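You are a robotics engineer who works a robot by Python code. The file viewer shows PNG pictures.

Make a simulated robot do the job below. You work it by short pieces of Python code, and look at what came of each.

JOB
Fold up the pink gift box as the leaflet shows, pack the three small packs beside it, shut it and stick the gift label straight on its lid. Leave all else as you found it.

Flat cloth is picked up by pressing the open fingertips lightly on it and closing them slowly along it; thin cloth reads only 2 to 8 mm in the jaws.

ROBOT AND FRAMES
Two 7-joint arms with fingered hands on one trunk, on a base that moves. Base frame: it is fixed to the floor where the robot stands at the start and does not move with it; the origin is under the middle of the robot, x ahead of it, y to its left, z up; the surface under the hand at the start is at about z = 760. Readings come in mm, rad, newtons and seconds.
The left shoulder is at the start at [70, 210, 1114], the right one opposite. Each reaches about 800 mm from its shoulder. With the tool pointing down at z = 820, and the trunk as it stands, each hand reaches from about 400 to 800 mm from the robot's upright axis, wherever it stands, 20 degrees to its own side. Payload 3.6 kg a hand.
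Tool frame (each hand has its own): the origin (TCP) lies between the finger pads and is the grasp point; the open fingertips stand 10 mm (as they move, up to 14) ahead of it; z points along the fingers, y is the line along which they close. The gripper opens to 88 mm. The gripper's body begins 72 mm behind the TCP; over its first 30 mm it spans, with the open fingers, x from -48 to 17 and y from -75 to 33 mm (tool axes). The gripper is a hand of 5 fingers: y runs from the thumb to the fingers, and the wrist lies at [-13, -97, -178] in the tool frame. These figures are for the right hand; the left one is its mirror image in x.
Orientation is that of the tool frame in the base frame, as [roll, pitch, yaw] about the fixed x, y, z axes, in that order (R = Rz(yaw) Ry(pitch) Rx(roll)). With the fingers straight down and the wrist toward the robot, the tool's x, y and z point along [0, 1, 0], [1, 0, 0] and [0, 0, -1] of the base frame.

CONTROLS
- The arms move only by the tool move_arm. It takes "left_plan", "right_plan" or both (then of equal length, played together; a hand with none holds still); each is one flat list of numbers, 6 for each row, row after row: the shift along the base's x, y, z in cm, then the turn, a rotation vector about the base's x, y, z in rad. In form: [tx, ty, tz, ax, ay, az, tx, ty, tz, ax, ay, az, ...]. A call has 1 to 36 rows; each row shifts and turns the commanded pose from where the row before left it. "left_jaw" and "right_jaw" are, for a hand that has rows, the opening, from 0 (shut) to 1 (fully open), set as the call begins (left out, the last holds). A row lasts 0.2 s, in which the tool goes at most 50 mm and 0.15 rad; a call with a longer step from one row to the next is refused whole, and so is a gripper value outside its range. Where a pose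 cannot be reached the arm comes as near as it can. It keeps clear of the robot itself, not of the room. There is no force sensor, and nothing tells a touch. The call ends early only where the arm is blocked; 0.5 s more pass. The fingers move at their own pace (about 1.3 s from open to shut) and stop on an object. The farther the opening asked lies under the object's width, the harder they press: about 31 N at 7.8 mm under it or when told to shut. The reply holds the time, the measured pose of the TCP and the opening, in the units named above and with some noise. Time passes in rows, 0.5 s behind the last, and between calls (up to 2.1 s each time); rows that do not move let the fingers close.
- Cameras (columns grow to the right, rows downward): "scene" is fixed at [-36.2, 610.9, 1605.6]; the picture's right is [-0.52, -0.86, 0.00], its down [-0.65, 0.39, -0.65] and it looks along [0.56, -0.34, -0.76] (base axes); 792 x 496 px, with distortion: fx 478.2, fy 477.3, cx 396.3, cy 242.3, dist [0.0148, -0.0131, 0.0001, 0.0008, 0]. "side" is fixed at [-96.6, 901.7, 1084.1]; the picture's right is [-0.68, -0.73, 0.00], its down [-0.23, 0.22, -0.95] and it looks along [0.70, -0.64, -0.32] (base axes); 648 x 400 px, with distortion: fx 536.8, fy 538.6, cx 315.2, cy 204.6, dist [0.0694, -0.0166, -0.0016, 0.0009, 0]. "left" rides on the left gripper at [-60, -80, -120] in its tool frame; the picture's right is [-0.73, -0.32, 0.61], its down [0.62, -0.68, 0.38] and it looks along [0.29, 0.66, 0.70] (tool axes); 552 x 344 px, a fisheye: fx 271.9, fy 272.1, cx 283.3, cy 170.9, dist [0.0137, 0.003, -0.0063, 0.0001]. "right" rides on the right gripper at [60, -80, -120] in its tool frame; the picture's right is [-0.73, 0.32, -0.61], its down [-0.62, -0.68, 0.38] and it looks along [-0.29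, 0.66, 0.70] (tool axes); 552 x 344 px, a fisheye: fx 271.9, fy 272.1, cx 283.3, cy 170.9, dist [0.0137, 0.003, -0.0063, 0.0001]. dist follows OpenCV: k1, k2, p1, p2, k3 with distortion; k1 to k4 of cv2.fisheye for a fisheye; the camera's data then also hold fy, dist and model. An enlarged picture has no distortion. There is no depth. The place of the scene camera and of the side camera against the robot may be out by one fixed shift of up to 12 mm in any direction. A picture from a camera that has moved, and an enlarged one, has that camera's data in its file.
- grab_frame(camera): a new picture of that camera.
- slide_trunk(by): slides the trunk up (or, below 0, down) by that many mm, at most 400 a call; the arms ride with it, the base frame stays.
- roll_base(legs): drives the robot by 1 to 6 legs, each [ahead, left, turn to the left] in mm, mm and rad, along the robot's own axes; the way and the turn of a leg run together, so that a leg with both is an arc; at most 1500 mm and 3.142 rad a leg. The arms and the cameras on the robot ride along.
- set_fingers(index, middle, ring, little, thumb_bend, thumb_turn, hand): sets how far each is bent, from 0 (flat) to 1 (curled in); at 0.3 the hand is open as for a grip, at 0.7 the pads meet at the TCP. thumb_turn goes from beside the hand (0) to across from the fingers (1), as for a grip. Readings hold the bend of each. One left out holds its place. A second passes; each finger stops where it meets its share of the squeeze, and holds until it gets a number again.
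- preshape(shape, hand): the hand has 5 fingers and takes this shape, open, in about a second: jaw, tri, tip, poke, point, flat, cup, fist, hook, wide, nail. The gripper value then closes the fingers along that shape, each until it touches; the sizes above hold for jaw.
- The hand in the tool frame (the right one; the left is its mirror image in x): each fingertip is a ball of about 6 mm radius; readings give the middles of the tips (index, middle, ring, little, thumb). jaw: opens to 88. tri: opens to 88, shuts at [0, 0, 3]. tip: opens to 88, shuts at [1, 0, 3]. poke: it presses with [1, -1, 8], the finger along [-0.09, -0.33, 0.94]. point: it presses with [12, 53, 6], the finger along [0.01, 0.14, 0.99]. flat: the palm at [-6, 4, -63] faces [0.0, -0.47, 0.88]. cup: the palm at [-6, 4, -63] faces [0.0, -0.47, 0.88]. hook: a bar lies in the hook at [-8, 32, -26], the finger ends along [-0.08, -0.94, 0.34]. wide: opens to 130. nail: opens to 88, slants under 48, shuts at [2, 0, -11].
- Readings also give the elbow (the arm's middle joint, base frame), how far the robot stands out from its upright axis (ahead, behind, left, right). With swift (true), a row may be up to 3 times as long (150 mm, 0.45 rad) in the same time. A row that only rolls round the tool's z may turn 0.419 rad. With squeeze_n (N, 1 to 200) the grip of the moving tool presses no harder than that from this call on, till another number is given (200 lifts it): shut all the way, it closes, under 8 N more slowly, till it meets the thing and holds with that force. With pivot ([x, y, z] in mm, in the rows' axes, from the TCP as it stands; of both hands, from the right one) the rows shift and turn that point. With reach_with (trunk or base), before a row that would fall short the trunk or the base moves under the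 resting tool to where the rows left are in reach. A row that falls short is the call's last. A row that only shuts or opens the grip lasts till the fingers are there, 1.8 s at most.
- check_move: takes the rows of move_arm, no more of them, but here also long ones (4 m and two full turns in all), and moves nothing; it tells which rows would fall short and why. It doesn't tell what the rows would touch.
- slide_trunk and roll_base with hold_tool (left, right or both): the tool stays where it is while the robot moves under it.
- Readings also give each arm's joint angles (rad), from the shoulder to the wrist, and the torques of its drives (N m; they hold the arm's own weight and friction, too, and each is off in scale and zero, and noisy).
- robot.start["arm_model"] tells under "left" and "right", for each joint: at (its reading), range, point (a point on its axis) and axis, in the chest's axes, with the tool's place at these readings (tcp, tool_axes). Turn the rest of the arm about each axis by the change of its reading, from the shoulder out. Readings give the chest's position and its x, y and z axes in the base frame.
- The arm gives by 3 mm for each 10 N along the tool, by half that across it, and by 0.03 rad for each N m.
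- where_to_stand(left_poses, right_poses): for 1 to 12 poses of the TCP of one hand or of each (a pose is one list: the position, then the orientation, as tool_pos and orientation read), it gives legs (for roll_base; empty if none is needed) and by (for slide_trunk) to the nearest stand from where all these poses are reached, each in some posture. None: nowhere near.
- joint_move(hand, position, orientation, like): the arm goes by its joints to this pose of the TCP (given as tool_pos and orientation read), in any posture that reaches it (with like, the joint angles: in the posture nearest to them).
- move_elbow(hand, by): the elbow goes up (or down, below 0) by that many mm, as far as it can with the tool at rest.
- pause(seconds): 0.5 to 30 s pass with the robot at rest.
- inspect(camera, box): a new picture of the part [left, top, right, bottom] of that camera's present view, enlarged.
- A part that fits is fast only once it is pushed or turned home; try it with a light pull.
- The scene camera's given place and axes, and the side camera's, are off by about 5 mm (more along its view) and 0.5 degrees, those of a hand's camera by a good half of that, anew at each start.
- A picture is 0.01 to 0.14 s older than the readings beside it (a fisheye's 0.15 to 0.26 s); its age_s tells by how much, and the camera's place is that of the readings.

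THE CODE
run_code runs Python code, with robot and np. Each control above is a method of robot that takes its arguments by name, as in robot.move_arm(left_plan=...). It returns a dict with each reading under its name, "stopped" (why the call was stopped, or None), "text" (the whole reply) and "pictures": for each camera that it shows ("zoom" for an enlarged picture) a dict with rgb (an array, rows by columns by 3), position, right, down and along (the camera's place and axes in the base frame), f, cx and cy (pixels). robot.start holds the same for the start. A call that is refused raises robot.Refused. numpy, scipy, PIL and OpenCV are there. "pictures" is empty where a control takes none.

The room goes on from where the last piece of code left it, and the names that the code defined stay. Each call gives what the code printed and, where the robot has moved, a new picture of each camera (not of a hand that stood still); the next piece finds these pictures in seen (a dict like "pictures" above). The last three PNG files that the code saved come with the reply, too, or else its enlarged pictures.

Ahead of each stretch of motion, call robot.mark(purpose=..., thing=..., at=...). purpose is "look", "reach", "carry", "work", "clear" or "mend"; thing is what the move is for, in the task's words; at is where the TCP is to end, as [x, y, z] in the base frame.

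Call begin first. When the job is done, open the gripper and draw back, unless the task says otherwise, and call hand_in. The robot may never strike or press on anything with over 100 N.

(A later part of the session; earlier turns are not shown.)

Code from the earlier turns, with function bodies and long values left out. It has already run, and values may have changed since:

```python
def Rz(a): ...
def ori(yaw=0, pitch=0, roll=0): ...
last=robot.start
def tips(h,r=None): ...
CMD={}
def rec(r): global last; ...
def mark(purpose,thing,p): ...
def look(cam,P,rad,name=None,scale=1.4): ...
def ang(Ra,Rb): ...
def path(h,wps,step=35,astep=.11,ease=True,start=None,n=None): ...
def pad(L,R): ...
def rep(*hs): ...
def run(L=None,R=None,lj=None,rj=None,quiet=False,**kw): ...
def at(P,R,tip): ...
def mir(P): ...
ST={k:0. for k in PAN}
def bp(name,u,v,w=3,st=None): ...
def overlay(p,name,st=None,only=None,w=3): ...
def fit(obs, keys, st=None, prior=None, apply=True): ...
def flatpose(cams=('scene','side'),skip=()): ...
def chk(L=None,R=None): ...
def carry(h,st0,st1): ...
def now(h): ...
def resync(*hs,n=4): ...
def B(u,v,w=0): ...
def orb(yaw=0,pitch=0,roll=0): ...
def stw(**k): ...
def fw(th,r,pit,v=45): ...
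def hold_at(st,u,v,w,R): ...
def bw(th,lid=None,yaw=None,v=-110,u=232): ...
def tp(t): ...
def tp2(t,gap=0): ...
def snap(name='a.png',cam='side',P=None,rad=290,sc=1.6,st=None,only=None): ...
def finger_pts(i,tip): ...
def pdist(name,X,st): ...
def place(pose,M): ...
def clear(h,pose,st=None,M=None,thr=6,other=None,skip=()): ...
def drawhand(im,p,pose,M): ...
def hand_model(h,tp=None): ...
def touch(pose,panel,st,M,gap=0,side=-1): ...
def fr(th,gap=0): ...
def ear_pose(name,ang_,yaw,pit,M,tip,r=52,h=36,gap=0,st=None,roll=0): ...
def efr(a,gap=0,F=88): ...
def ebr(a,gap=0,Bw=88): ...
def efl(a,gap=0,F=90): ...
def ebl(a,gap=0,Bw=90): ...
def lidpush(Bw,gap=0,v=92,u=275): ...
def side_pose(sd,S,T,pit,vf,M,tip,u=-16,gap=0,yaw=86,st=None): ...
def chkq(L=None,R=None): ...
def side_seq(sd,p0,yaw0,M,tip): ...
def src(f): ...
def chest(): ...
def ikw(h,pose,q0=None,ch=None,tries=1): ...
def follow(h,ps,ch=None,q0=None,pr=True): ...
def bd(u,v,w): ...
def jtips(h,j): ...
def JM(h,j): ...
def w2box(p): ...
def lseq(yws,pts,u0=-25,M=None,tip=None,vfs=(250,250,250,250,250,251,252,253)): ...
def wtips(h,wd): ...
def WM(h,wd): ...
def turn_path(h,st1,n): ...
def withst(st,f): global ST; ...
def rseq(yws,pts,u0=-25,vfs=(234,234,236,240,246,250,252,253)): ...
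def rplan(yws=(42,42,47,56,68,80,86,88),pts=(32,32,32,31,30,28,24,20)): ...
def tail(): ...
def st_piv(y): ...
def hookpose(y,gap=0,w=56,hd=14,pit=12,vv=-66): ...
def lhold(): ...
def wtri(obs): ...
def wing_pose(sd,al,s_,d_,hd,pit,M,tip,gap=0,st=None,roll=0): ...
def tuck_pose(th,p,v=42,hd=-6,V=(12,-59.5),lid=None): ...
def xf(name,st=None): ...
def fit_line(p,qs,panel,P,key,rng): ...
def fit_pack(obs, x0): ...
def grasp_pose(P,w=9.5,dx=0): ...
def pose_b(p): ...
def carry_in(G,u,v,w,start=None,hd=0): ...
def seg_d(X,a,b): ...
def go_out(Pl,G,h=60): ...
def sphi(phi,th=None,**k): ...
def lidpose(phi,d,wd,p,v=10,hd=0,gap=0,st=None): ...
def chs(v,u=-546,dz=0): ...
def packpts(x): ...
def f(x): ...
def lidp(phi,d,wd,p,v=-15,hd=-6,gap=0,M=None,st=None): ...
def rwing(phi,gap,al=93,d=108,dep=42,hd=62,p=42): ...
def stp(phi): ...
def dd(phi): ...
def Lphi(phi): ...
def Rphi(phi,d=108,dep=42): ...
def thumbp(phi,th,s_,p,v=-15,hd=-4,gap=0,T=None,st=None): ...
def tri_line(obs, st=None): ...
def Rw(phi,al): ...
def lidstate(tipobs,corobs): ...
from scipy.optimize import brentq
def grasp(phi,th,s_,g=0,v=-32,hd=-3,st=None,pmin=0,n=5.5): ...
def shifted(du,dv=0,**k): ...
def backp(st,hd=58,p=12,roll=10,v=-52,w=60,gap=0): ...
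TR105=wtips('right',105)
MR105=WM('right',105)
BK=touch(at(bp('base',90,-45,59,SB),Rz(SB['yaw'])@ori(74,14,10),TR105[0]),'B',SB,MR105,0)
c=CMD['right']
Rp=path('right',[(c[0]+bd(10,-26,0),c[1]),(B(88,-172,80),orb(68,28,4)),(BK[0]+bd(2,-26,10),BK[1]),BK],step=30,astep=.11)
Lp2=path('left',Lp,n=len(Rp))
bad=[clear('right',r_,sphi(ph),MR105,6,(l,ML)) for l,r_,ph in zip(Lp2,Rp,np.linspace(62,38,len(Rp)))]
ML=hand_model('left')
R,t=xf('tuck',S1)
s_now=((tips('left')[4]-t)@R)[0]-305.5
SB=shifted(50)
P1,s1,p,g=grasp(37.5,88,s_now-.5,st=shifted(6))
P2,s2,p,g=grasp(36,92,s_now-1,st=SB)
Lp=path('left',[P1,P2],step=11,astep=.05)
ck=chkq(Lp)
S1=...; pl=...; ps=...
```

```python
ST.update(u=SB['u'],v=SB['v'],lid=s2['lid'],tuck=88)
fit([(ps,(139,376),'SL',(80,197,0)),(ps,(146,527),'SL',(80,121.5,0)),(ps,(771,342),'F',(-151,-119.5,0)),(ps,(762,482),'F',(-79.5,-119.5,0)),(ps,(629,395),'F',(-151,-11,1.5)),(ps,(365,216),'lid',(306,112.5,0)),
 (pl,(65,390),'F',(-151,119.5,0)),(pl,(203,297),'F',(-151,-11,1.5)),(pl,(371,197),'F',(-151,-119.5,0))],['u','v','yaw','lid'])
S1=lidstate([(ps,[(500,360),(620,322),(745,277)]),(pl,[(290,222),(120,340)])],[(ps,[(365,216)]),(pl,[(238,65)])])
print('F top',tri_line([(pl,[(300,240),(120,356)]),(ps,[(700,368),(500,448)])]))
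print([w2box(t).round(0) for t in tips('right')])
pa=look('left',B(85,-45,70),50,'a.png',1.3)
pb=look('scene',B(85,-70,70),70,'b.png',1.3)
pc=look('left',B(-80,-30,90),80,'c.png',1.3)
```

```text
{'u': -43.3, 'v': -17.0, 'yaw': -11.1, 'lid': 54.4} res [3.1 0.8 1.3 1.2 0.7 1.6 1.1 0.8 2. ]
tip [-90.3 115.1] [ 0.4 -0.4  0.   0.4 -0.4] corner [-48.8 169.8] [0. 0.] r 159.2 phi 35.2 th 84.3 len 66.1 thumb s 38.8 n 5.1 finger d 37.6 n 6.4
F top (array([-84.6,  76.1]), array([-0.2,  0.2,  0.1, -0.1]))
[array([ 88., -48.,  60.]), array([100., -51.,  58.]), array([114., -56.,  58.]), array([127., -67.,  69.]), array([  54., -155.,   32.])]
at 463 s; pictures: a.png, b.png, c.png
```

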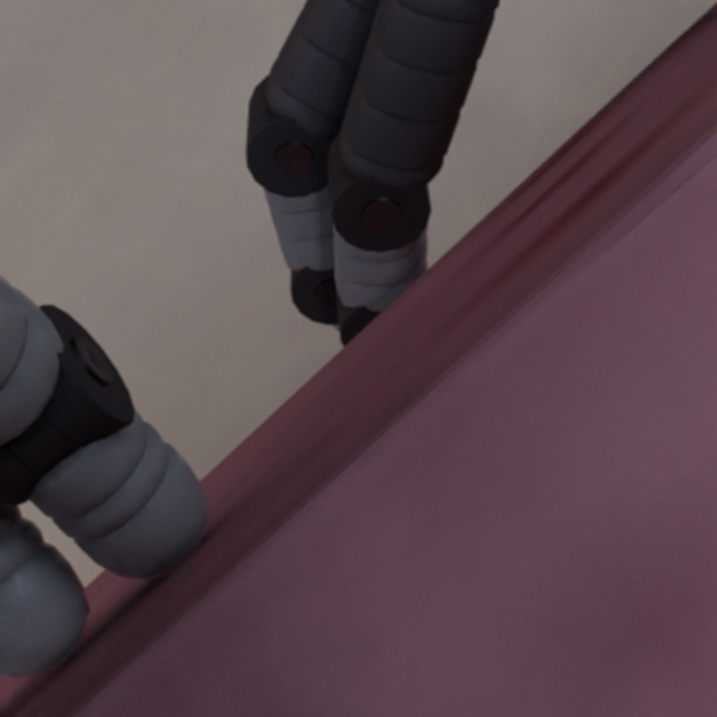

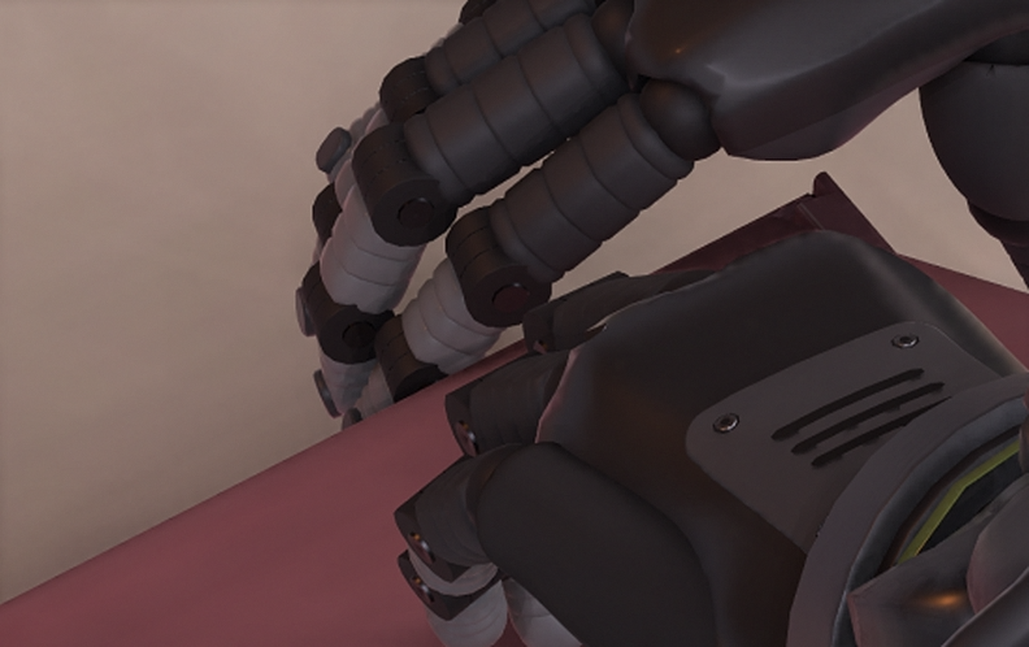

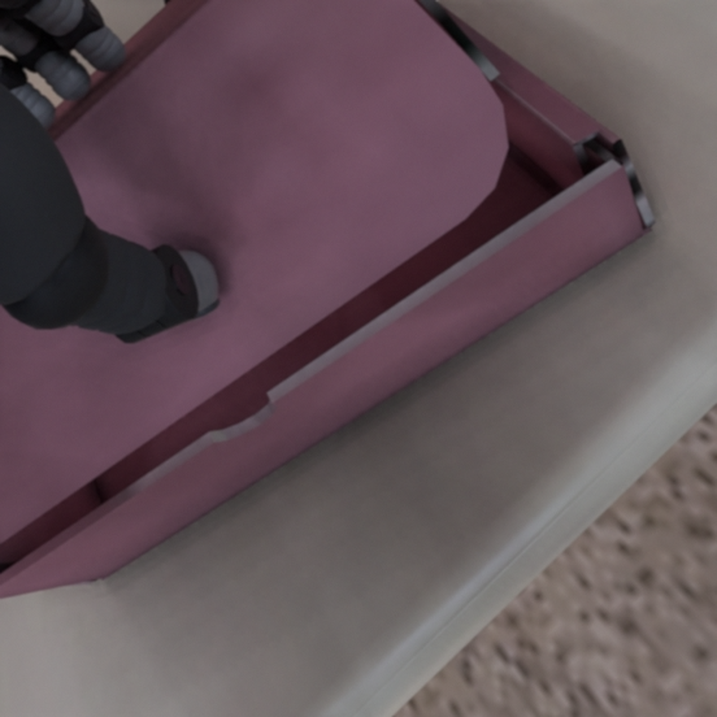

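```python
ST.update(lid=S1['lid'],tuck=S1['tuck'])
TL=np.array(last['left_fingertips']);ML=hand_model('left')
vT=w2box(tips('left')[4])[1];print(vT)
P0,_,p,_=grasp(35.2,84.3,38.8,v=vT,hd=-3.9,n=5.1,g=.3);off=CMD['left'][0]-P0[0];print(p,off,np.degrees(ang(P0[1],CMD['left'][1])))
Lp=[]
for a,ex in [((34.3,89,38.5),1),((33,94,38.2),2),((31.5,99,38),3),((30,102,38),3.5)]:
    P,s,p,g=grasp(*a,v=vT,hd=-3.9,n=5.1,g=.3);Lp.append((P[0]+off+bd(ex,0,0),P[1]));print(a,round(p,1),w2box(Lp[-1][0]).round(1),clear('left',P,s,ML,10))
ck=chkq(Lp);print(ck)
if ck.startswith('every'):
    mark('work','tuck flap of the lid',Lp[-1][0])
    run(Lp,None);rep('right')
    S1=s
    ps=snap('c.png','side',B(-20,0,80),170,1.6,S1)
    pr=snap('b.png','right',B(60,-80,70),110,1.3,S1)
    pl=snap('a.png','left',B(-75,-40,90),100,1.3,S1,only=['F','tuck'])
```

```text
-33.09974846942294
10.315423180532608 [ 1.27 -1.02 -0.31] 0.3846898551055352
(34.3, 89, 38.5) 11.9 [-39.7 -36.1 144. ] lid:index3:0 lid:ring3:1 lid:middle3:1 tuck:thumb3:-1
(33, 94, 38.2) 13.6 [-37.7 -36.1 139.3] lid:index3:0 lid:ring3:1 lid:middle3:1 tuck:thumb3:-1
(31.5, 99, 38) 15.2 [-35.5 -36.  134.4] lid:index3:0 lid:ring3:1 lid:middle3:1 tuck:thumb3:-1
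(30, 102, 38) 16.8 [-34.8 -36.  130.2] lid:index3:0 lid:ring3:1 lid:middle3:1 tuck:thumb3:-1
every row is in reach
left pos [-84.8 -45.8 130.9] err [-0.4 -0.1  0.8] aerr [0.1 0.1 0.1] w 61.3 q [ 1.68  0.56 -1.96  2.13  0.47 -1.17  1.69] tq [10.94, -0.56, 5.65, -0.03, -0.82, -0.25, 0.05]
   tips(tool) [[-4.8, 36.3, 2.8], [9.3, 34.7, 3.2], [22.7, 35.5, 0.2], [34.9, 35.2, -9.9], [0.6, -40.2, 2.0]] bend [0.43, 0.43, 0.43, 0.45, 0.41, 0.99]
   tips(W) [[-51.6, -59.6, 138.6], [-49.3, -45.6, 137.8], [-46.0, -32.6, 140.9], [-45.9, -20.0, 150.5], [-121.3, -35.4, 117.5]]
right pos [  10.  -131.1   41.5] err [1.7 1.  0.7] aerr [ 0.1 -0.  -0.2] w 103.6 q [ 1.47  0.52 -1.97  1.18 -0.48  0.51  2.07] tq [13.41, -0.85, 4.71, -0.86, 0.29, 0.32, -0.05]
   tips(tool) [[5.7, 59.7, -3.5], [-8.5, 58.8, -2.9], [-22.8, 59.3, -5.4], [-36.1, 55.4, -20.9], [-0.1, -57.4, -3.6]] bend [0.23, 0.24, 0.23, 0.17, 0.0, 1.0]
   tips(W) [[34.7, -79.6, 60.2], [46.6, -86.8, 56.9], [59.3, -93.8, 56.9], [69.5, -107.8, 68.5], [-18.3, -180.1, 31.2]]
at 464 s; pictures: scene, left, side, c.png, b.png, a.png
```

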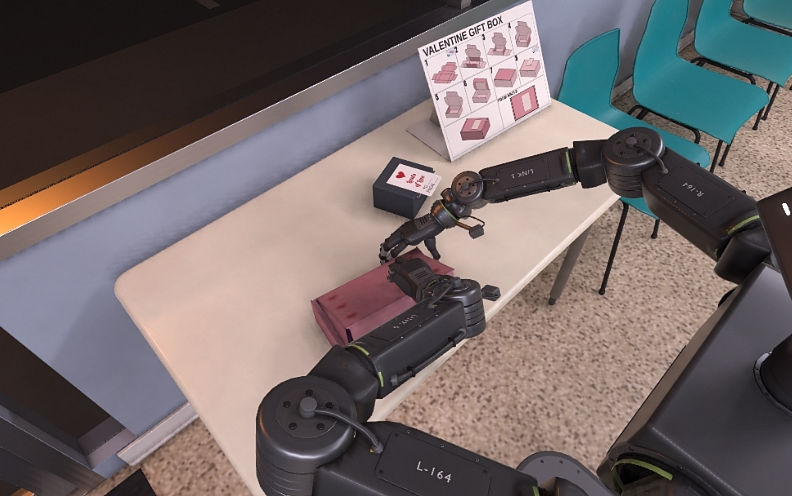

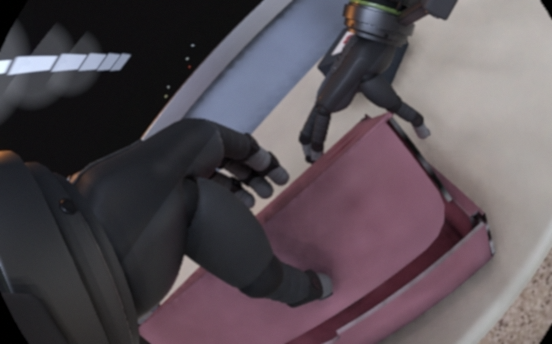

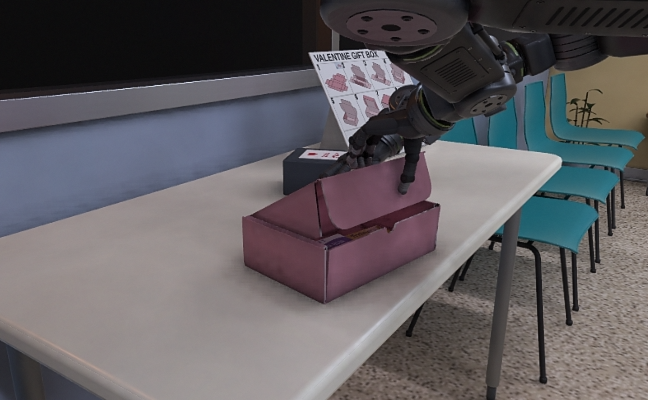

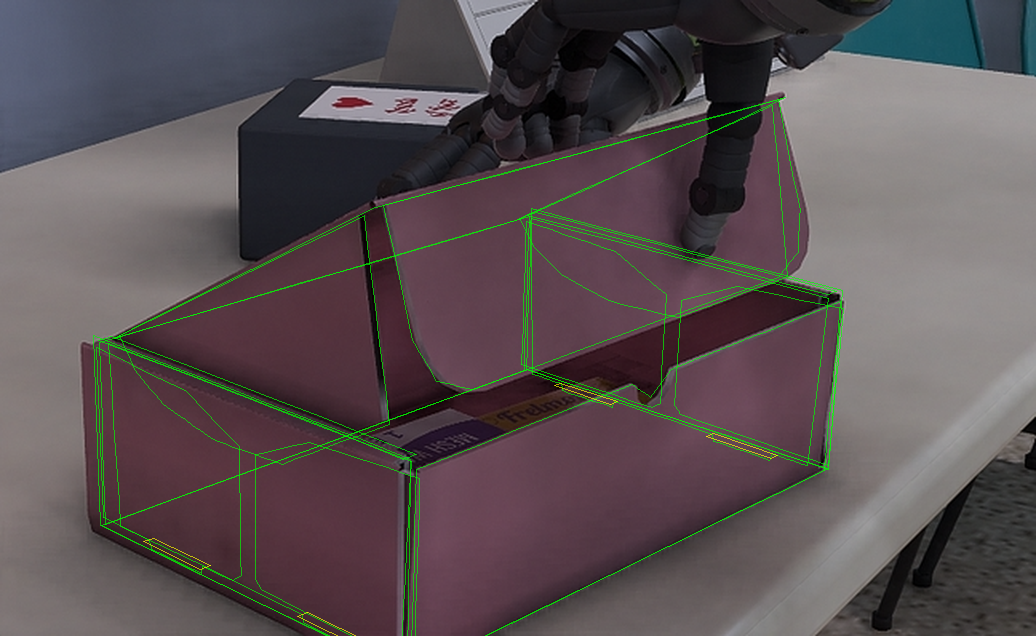

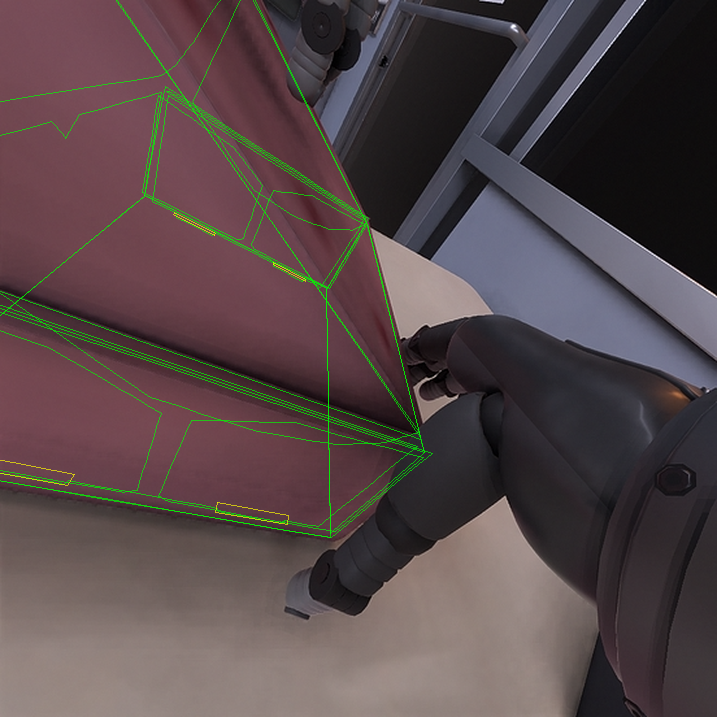

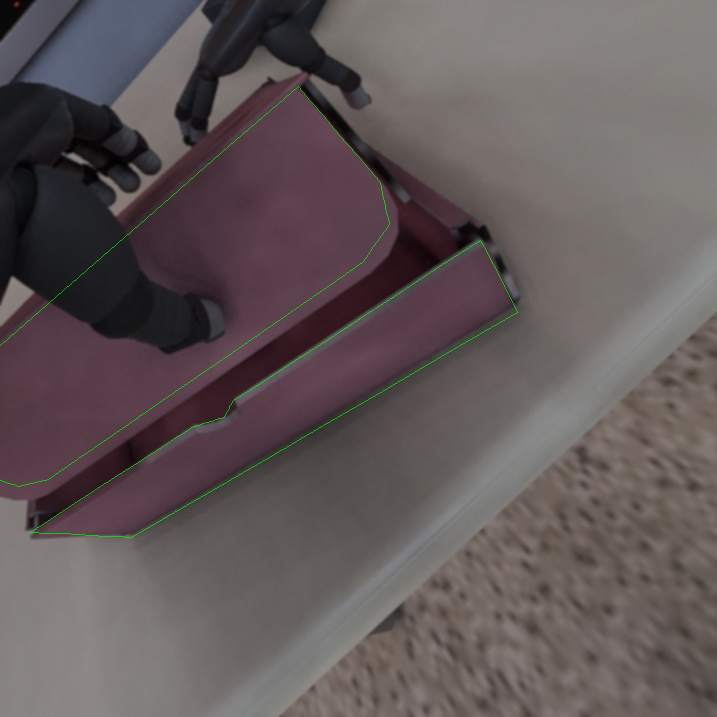

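```python
S1=lidstate([(ps,[(500,384),(640,333),(785,280)]),(pl,[(370,270),(260,343),(120,440)])],[(ps,[(371,204)]),(pl,[(306,73)])])
Ft,e=tri_line([(pl,[(400,294),(300,359),(120,477)]),(ps,[(750,339),(500,437)])]);print('F top',Ft,e)
print(w2box(np.array(tips('left')[4])))
pa=look('left',B(-78,-60,82),45,'a.png',1.3)
pb=look('side',B(-78,85,82),45,'b.png',1.3)
pc=look('side',B(-78,-85,82),45,'c.png',1.3)
```

```text
tip [-76.9  90.5] [ 0.1 -0.  -0.1 -0.1  0.2 -0.1] corner [-52.4 153.5] [-0.  0.] r 153.2 phi 29.5 th 100.2 len 64.7 thumb s 37.9 n 3.8 finger d 53.2 n 11.8
F top [-81.4  74.6] [ 0.1  0.1 -0.2 -0.1  0.1]
[-73.02 -33.05 117.53]
at 464 s; pictures: a.png, b.png, c.png
```

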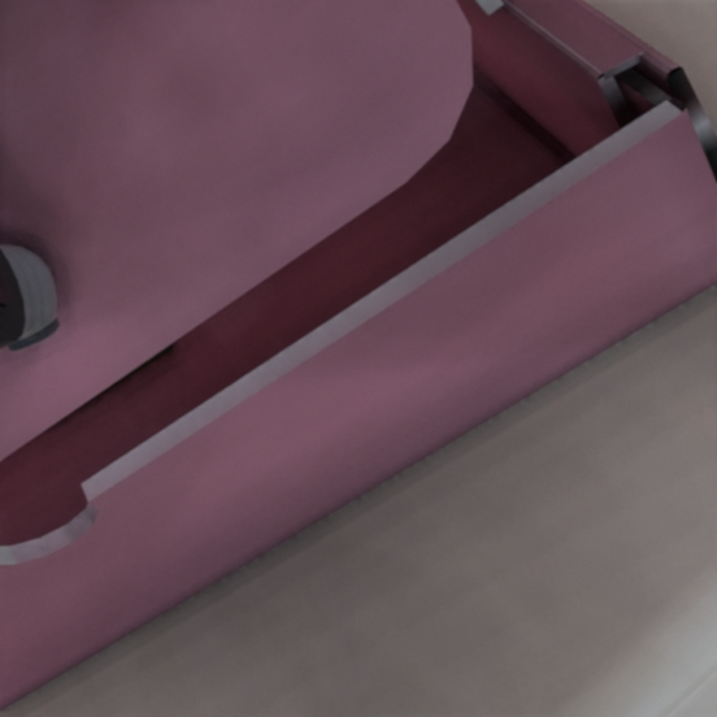

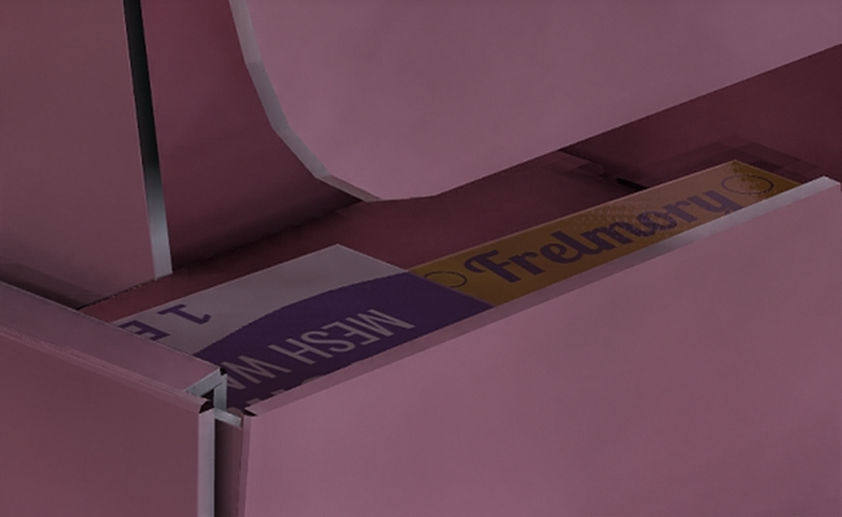

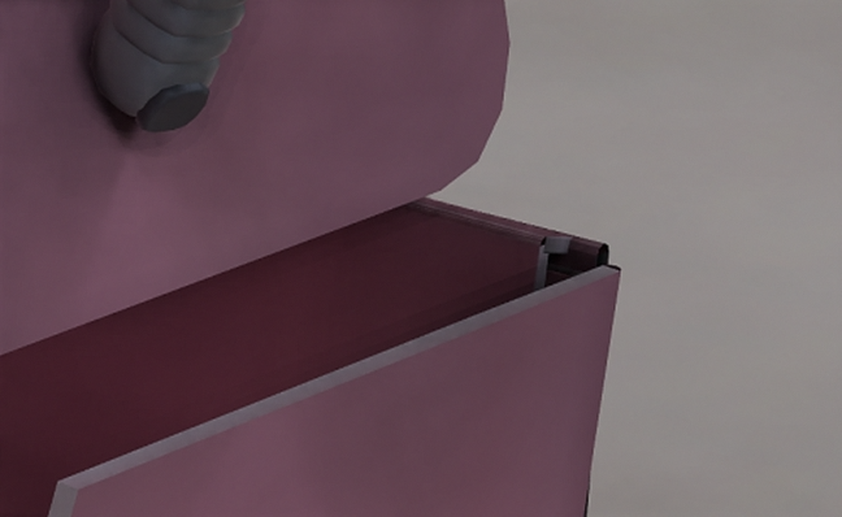

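```python
ST.update(lid=S1['lid'],tuck=S1['tuck'])
TL=np.array(last['left_fingertips']);ML=hand_model('left')
P0,_=thumbp(29.5,100.2,37.9,16.8,v=vT,hd=-3.9,gap=3.8-6.3,T=TL);off=CMD['left'][0]-P0[0];print(off)
Lp=[]
for a,g in [((27.5,101.3,37.9),4.5),((24.5,101.5,37.9),3),((21,101,37.9),1.5),((18,100,37.9),.3)]:
    P,s,p,g=grasp(*a,v=vT,hd=-3.9,n=3.8,g=g);Lp.append((P[0]+off,P[1]));print(a,round(p,1),w2box(Lp[-1][0]).round(1),w2box(bp('tuck',370.5,0,0,s)).round(1),clear('left',P,s,ML,10))
ck=chkq(Lp);print(ck)
if ck.startswith('every'):
    mark('work','tuck flap of the lid',Lp[-1][0])
    run(Lp,None);rep('right')
    S1=s
    ps=snap('c.png','side',B(-20,0,80),170,1.6,S1,only=['lid','F'])
    pl=snap('a.png','left',B(-75,-40,90),100,1.3,S1,only=['F'])
```

```text
[ 0.49  0.17 -0.93]
(27.5, 101.3, 37.9) 17.2 [-35.6 -36.  124.7] [-77.7  -0.   84.8] lid:middle3:5 lid:index3:5 lid:ring3:8 tuck:thumb3:-3 tuck:thumb2:7
(24.5, 101.5, 37.9) 18.6 [-37.6 -36.  117.6] [-77.7   0.   76.5] lid:middle3:3 lid:index3:4 lid:ring3:6 tuck:thumb3:-3 tuck:thumb2:7
(21, 101, 37.9) 20.6 [-39.8 -35.9 109.5] [-78.  -0.  67.] lid:middle3:1 lid:index3:3 lid:ring3:5 tuck:thumb3:-3 tuck:thumb2:7
(18, 100, 37.9) 22.4 [-41.8 -35.9 102.6] [-78.5  -0.   59. ] F:thumb3:6 lid:middle3:0 lid:index3:1 lid:ring3:3 tuck:thumb3:-3 tuck:thumb2:6
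every row is in reach
left pos [-93.  -43.8 101.9] err [-1.8  0.5 -0.7] aerr [-0.1  0.1  0. ] w 61.0 q [ 1.56  0.57 -2.    2.16  0.21 -1.23  1.78] tq [10.7, -0.51, 5.54, 0.56, -0.79, -0.27, 0.03]
   tips(tool) [[-4.8, 36.3, 2.8], [8.4, 35.8, 3.7], [22.7, 35.5, 0.2], [35.1, 36.8, -10.9], [0.6, -35.5, 3.2]] bend [0.43, 0.43, 0.43, 0.44, 0.41, 0.99]
   tips(W) [[-60.8, -57.3, 113.2], [-57.5, -44.5, 112.1], [-55.4, -30.3, 115.2], [-55.1, -17.5, 125.9], [-123.4, -35.0, 85.5]]
right pos [   9.1 -131.6   40.9] err [0.9 0.5 0.1] aerr [ 0.   0.  -0.3] w 106.5 q [ 1.47  0.52 -1.97  1.18 -0.48  0.51  2.07] tq [14.47, -1.11, 5.37, -0.6, 0.44, 0.37, -0.01]
   tips(tool) [[5.1, 57.0, -3.1], [-8.5, 58.8, -2.9], [-22.8, 59.3, -5.4], [-36.1, 55.4, -20.9], [-0.1, -57.4, -3.6]] bend [0.26, 0.24, 0.23, 0.17, 0.0, 1.0]
   tips(W) [[33.2, -82.6, 58.4], [45.8, -87.4, 56.2], [58.6, -94.4, 56.3], [68.7, -108.4, 67.8], [-19.2, -180.6, 30.7]]
at 465 s; pictures: scene, left, side, c.png, a.png
```

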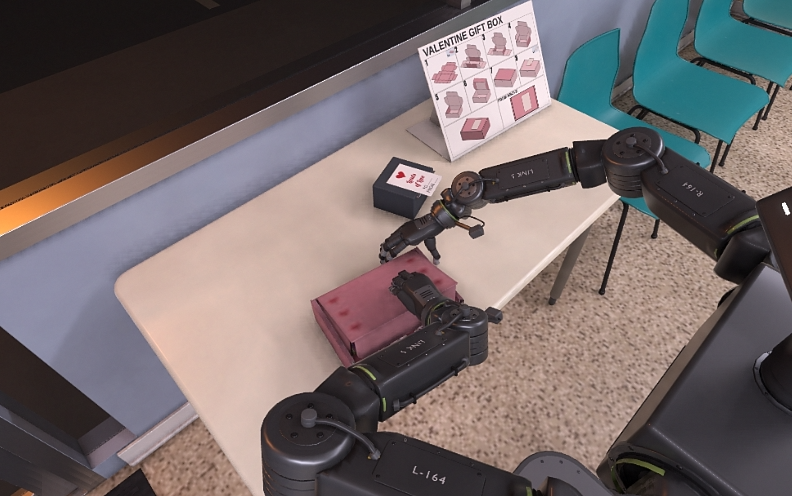

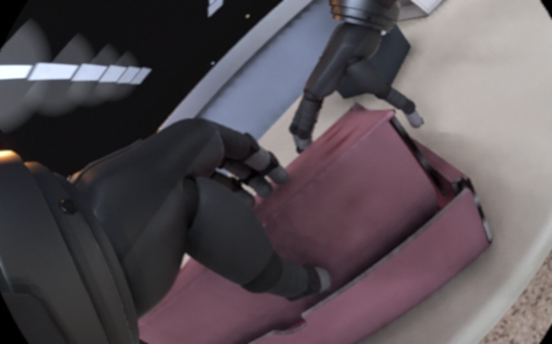

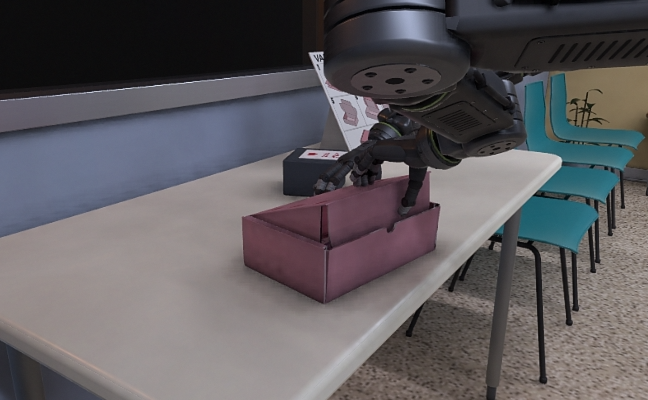

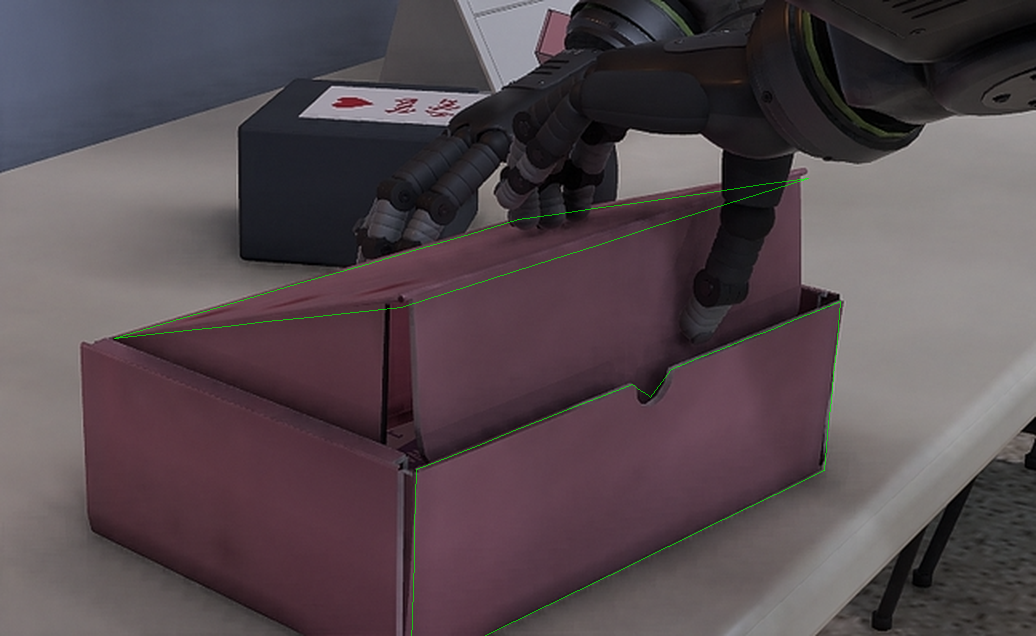

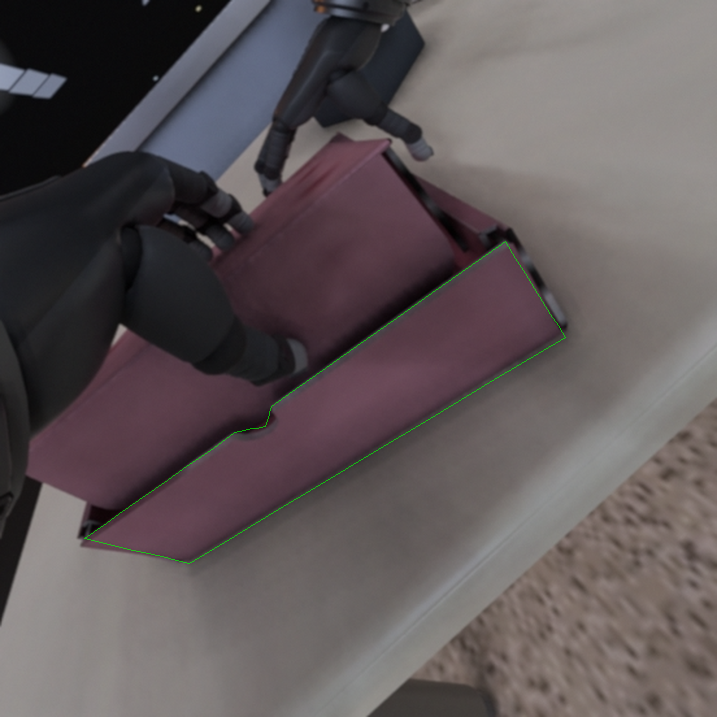

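```python
mark('work','lid of the gift box',B(-50,-36,80))
r=rec(robot.set_fingers(thumb_bend=0.05,hand='left'));rep('left')
TL=np.array(last['left_fingertips']);ML=hand_model('left')
ps=look('side',B(-20,0,80),170,'b.png',1.6)
ST['tuck']=95
f0=CMD['left'][0]+CMD['left'][1]@TL[1];fb=w2box(f0);print(fb)
phi0=brentq(lambda ph:-((f0-xf('lid',sphi(ph))[1])@xf('lid',sphi(ph))[0])[2]-5.5,5,30);s0_=sphi(phi0);R,t=xf('lid',s0_);q0=(f0-t)@R;print(phi0,q0)
Lp=[]
for ph,p in [(phi0-3,19),(12,15.5),(7,12.5),(2.5,10.5),(-.8,10)]:
    s=sphi(ph);P=at(bp('lid',*q0,s),orb(-3.9,p),TL[1]);Lp.append(P);print(ph,w2box(P[0]).round(0),clear('left',P,s,ML,12))
print(chkq(Lp))
```

```text
left pos [-91.5 -42.9 102.5] err [-0.3  1.3 -0.1] aerr [-0.2 -0.1  0.1] w 85.4 q [ 1.56  0.57 -2.    2.15  0.2  -1.23  1.79] tq [11.46, -0.77, 6.17, 1.21, -0.56, -0.17, 0.0]
   tips(tool) [[-4.8, 36.3, 2.8], [8.4, 35.8, 3.7], [22.7, 35.5, 0.2], [35.3, 36.6, -9.6], [4.0, -62.7, -5.2]] bend [0.43, 0.43, 0.43, 0.44, 0.01, 0.99]
   tips(W) [[-59.3, -56.4, 113.9], [-56.0, -43.6, 112.8], [-53.9, -29.4, 115.9], [-53.3, -16.5, 125.3], [-148.3, -23.6, 83.3]]
[ -6.79 -29.87 112.86]
18.22561936643999 [245.65 -29.87  -5.5 ]
15.22561936643999 [-44. -36. 100.] lid:middle3:-0 lid:index3:0 lid:ring3:2
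12 [-46. -36.  97.] lid:middle3:-0 lid:index3:0 lid:ring3:3
7 [-49. -36.  91.] lid:middle3:-0 lid:index3:0 lid:ring3:3
2.5 [-50. -36.  85.] lid:middle3:-0 lid:index3:0 lid:ring3:3
-0.8 [-51. -36.  80.] lid:middle3:-0 lid:index3:0 lid:ring3:3
every row is in reach
at 467 s; pictures: scene, left, side, b.png
```

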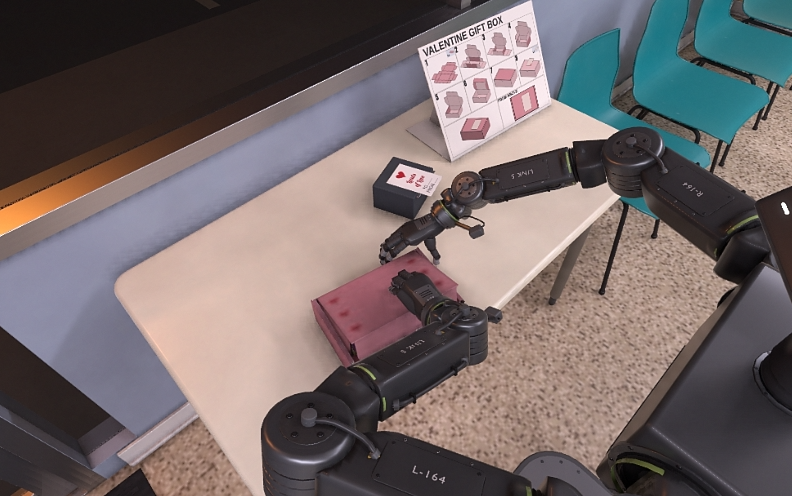

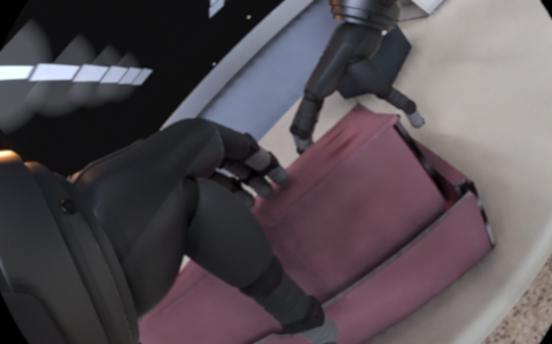

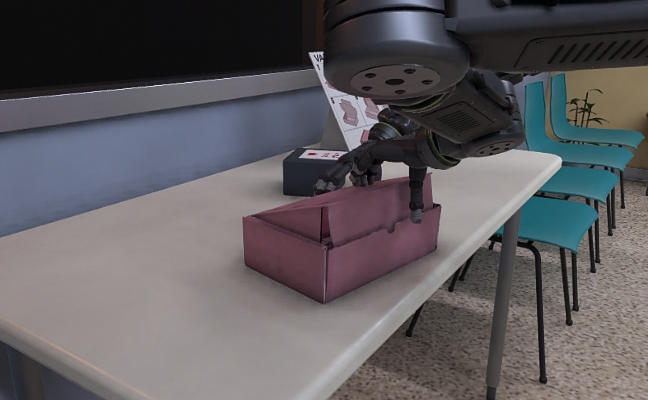

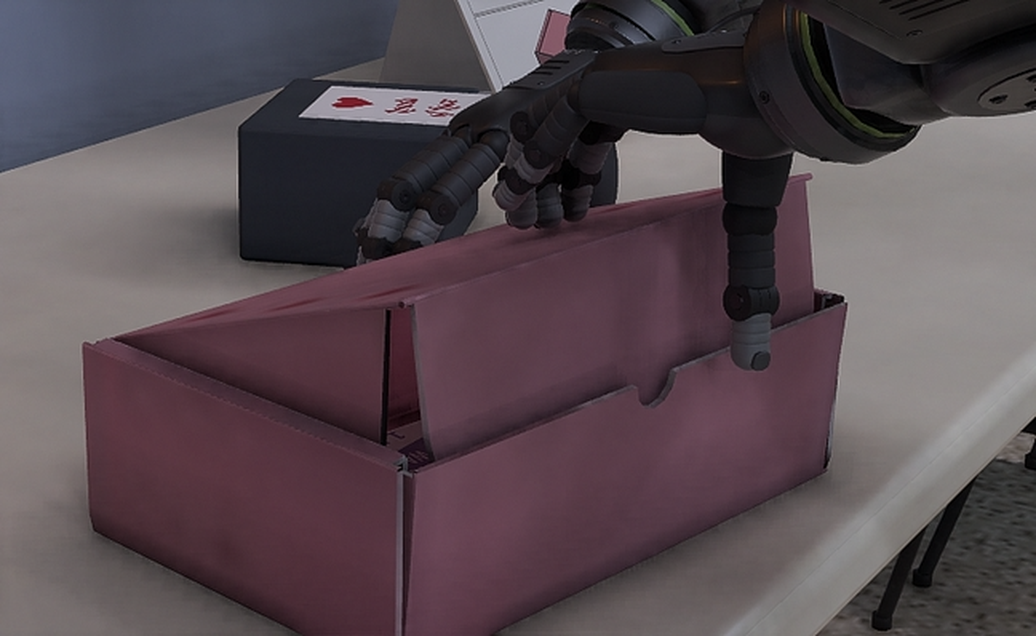

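```python
mark('work','lid of the gift box',Lp[-1][0])
run(Lp,None);rep('right')
S1=sphi(0,88)
ps=snap('c.png','side',B(-20,0,70),170,1.6,S1,only=['lid'])
pl=look('left',B(-60,-40,70),110,'a.png',1.3)
pr=look('right',B(20,-100,70),110,'b.png',1.3)
```

```text
left pos [-100.3  -42.3   82.5] err [-0.4  0.2  2.4] aerr [-0.  -0.1  0.2] w 85.6 q [ 1.59  0.54 -1.99  2.08  0.48 -1.14  1.68] tq [9.72, -0.04, 4.57, 1.27, 0.02, 0.01, -0.02]
   tips(tool) [[-4.8, 36.3, 2.8], [9.7, 38.8, 3.1], [22.7, 35.5, 0.2], [35.3, 36.6, -9.6], [4.0, -62.7, -5.2]] bend [0.42, 0.41, 0.43, 0.44, 0.01, 0.99]
   tips(W) [[-66.5, -56.2, 86.1], [-60.3, -42.8, 86.3], [-60.6, -29.3, 88.6], [-58.0, -16.9, 98.4], [-159.8, -22.4, 76.6]]
right pos [   8.9 -131.7   41. ] err [0.6 0.5 0.2] aerr [ 0.  -0.1 -0.3] w 106.6 q [ 1.45  0.51 -1.96  1.18 -0.48  0.51  2.05] tq [14.63, -0.57, 5.36, -1.53, 0.39, -0.07, 0.04]
   tips(tool) [[4.6, 58.3, -2.2], [-8.5, 58.8, -2.9], [-22.8, 59.3, -5.4], [-36.1, 55.4, -20.9], [-0.1, -57.4, -3.6]] bend [0.25, 0.24, 0.23, 0.17, 0.0, 1.0]
   tips(W) [[33.9, -81.5, 57.9], [45.6, -87.4, 56.4], [58.3, -94.4, 56.5], [68.4, -108.4, 68.1], [-19.4, -180.7, 30.7]]
at 469 s; pictures: scene, left, side, c.png, a.png, b.png
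```

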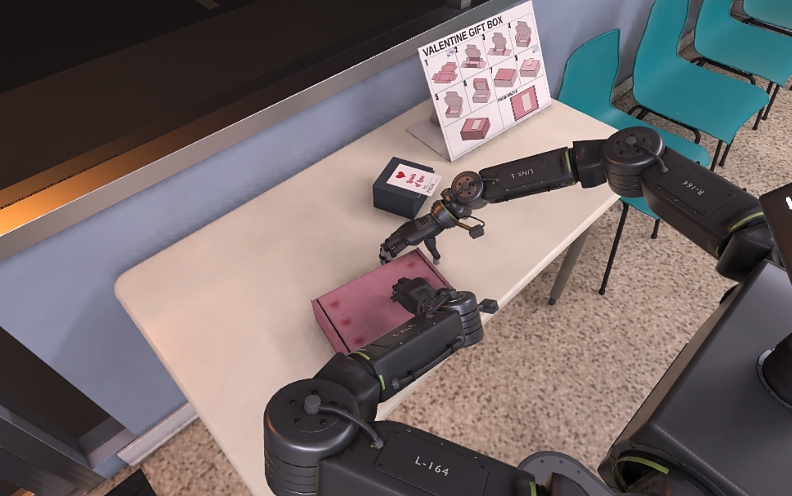

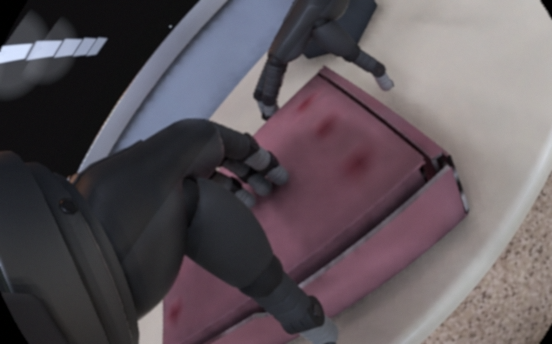

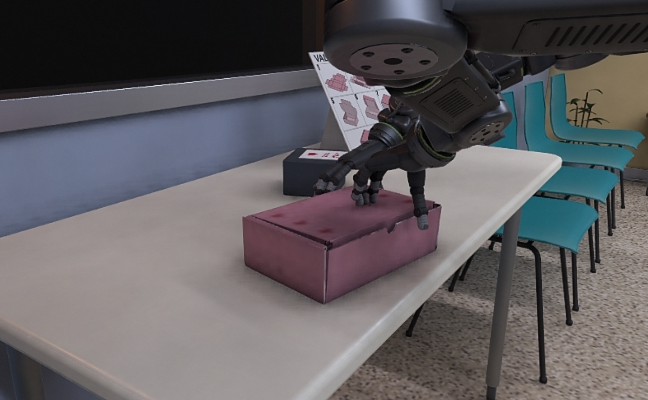

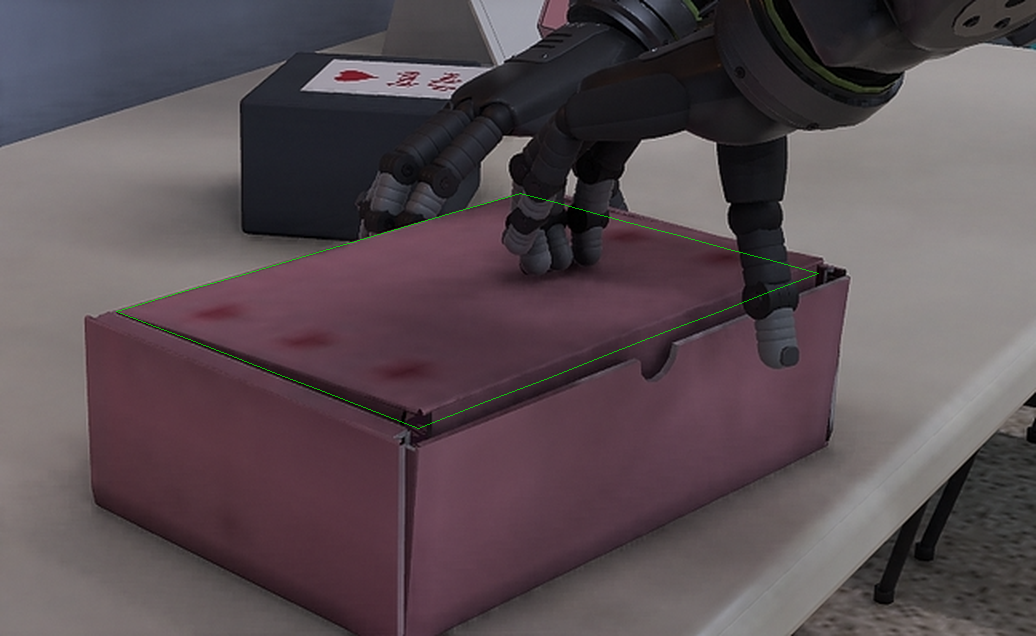

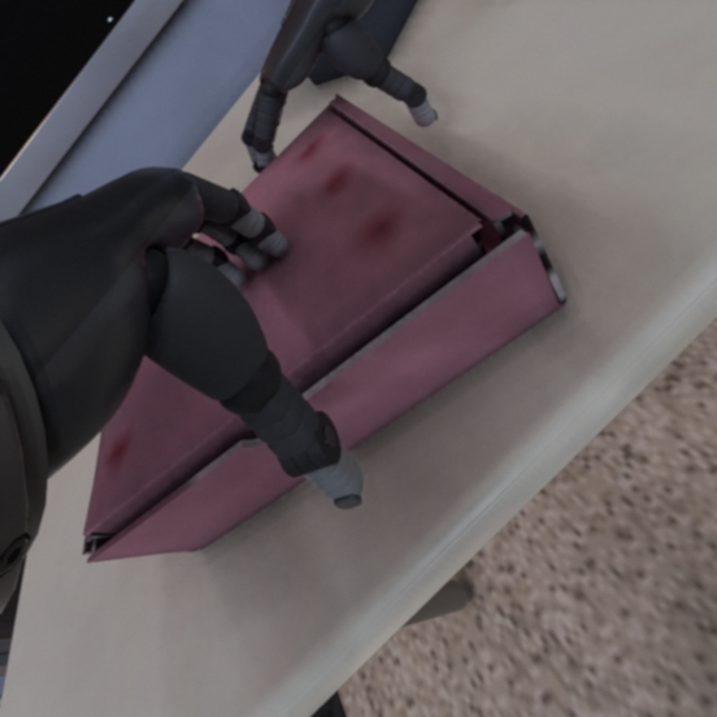

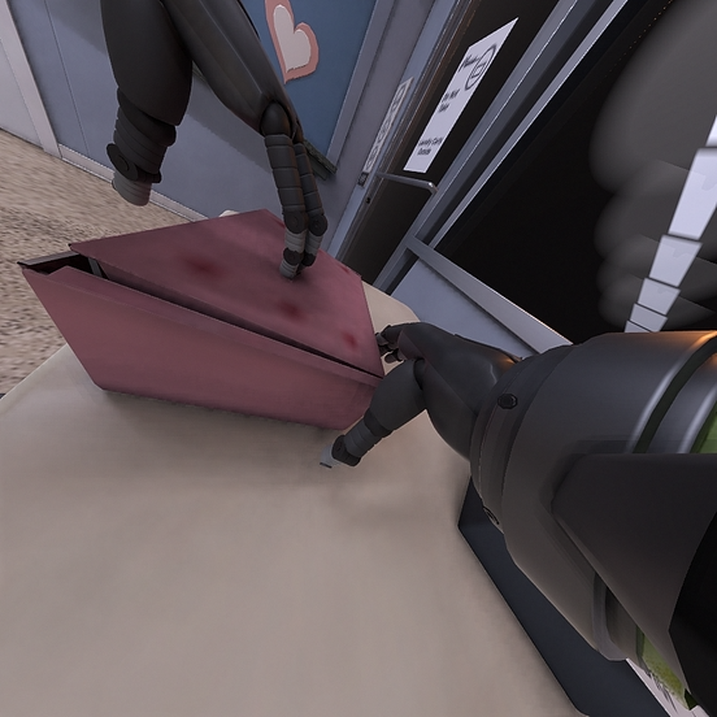

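```python
print('corner',tri_line([(ps,[(424,413),(822,260)]),(pl,[(482,226)]),(pr,[(69,247)])]))
print('SR front top',wtri([(pl,(524,216)),(pr,(19,266)),(ps,(846,270))]))
c=CMD['left']
mark('work','lid of the gift box',c[0]+[0,0,-4])
run([(c[0]+bd(-.5,0,-2.3),c[1]),(c[0]+bd(-1,0,-4),c[1])],None)
ps=look('side',B(-20,0,70),170,'c.png',1.6)
pl=look('left',B(-60,-40,70),110,'a.png',1.3)
pr=look('right',B(-40,-110,75),70,'b.png',1.3)
```

```text
corner (array([-79.4,  83.2]), array([ 0.1,  0.3, -0.2,  0.1]))
SR front top (array([-146.94, -121.71,   77.02]), [1.0, 1.1, 1.7])
left pos [-100.6  -42.3   77.2] err [ 0.2 -0.1  1.1] aerr [-0.  -0.1  0.2] w 85.3 q [ 1.57  0.54 -1.99  2.07  0.47 -1.14  1.68] tq [9.92, 0.48, 4.52, 1.02, -0.1, -0.07, -0.01]
   tips(tool) [[-4.8, 36.3, 2.8], [8.8, 38.4, 2.2], [22.7, 35.5, 0.2], [35.3, 36.6, -9.6], [4.0, -62.7, -5.2]] bend [0.43, 0.41, 0.43, 0.44, 0.01, 0.99]
   tips(W) [[-66.8, -56.2, 80.8], [-61.4, -43.6, 81.8], [-61.0, -29.3, 83.3], [-58.3, -17.0, 93.1], [-160.1, -22.4, 71.3]]
at 470 s; pictures: scene, left, side, c.png, a.png, b.png
```

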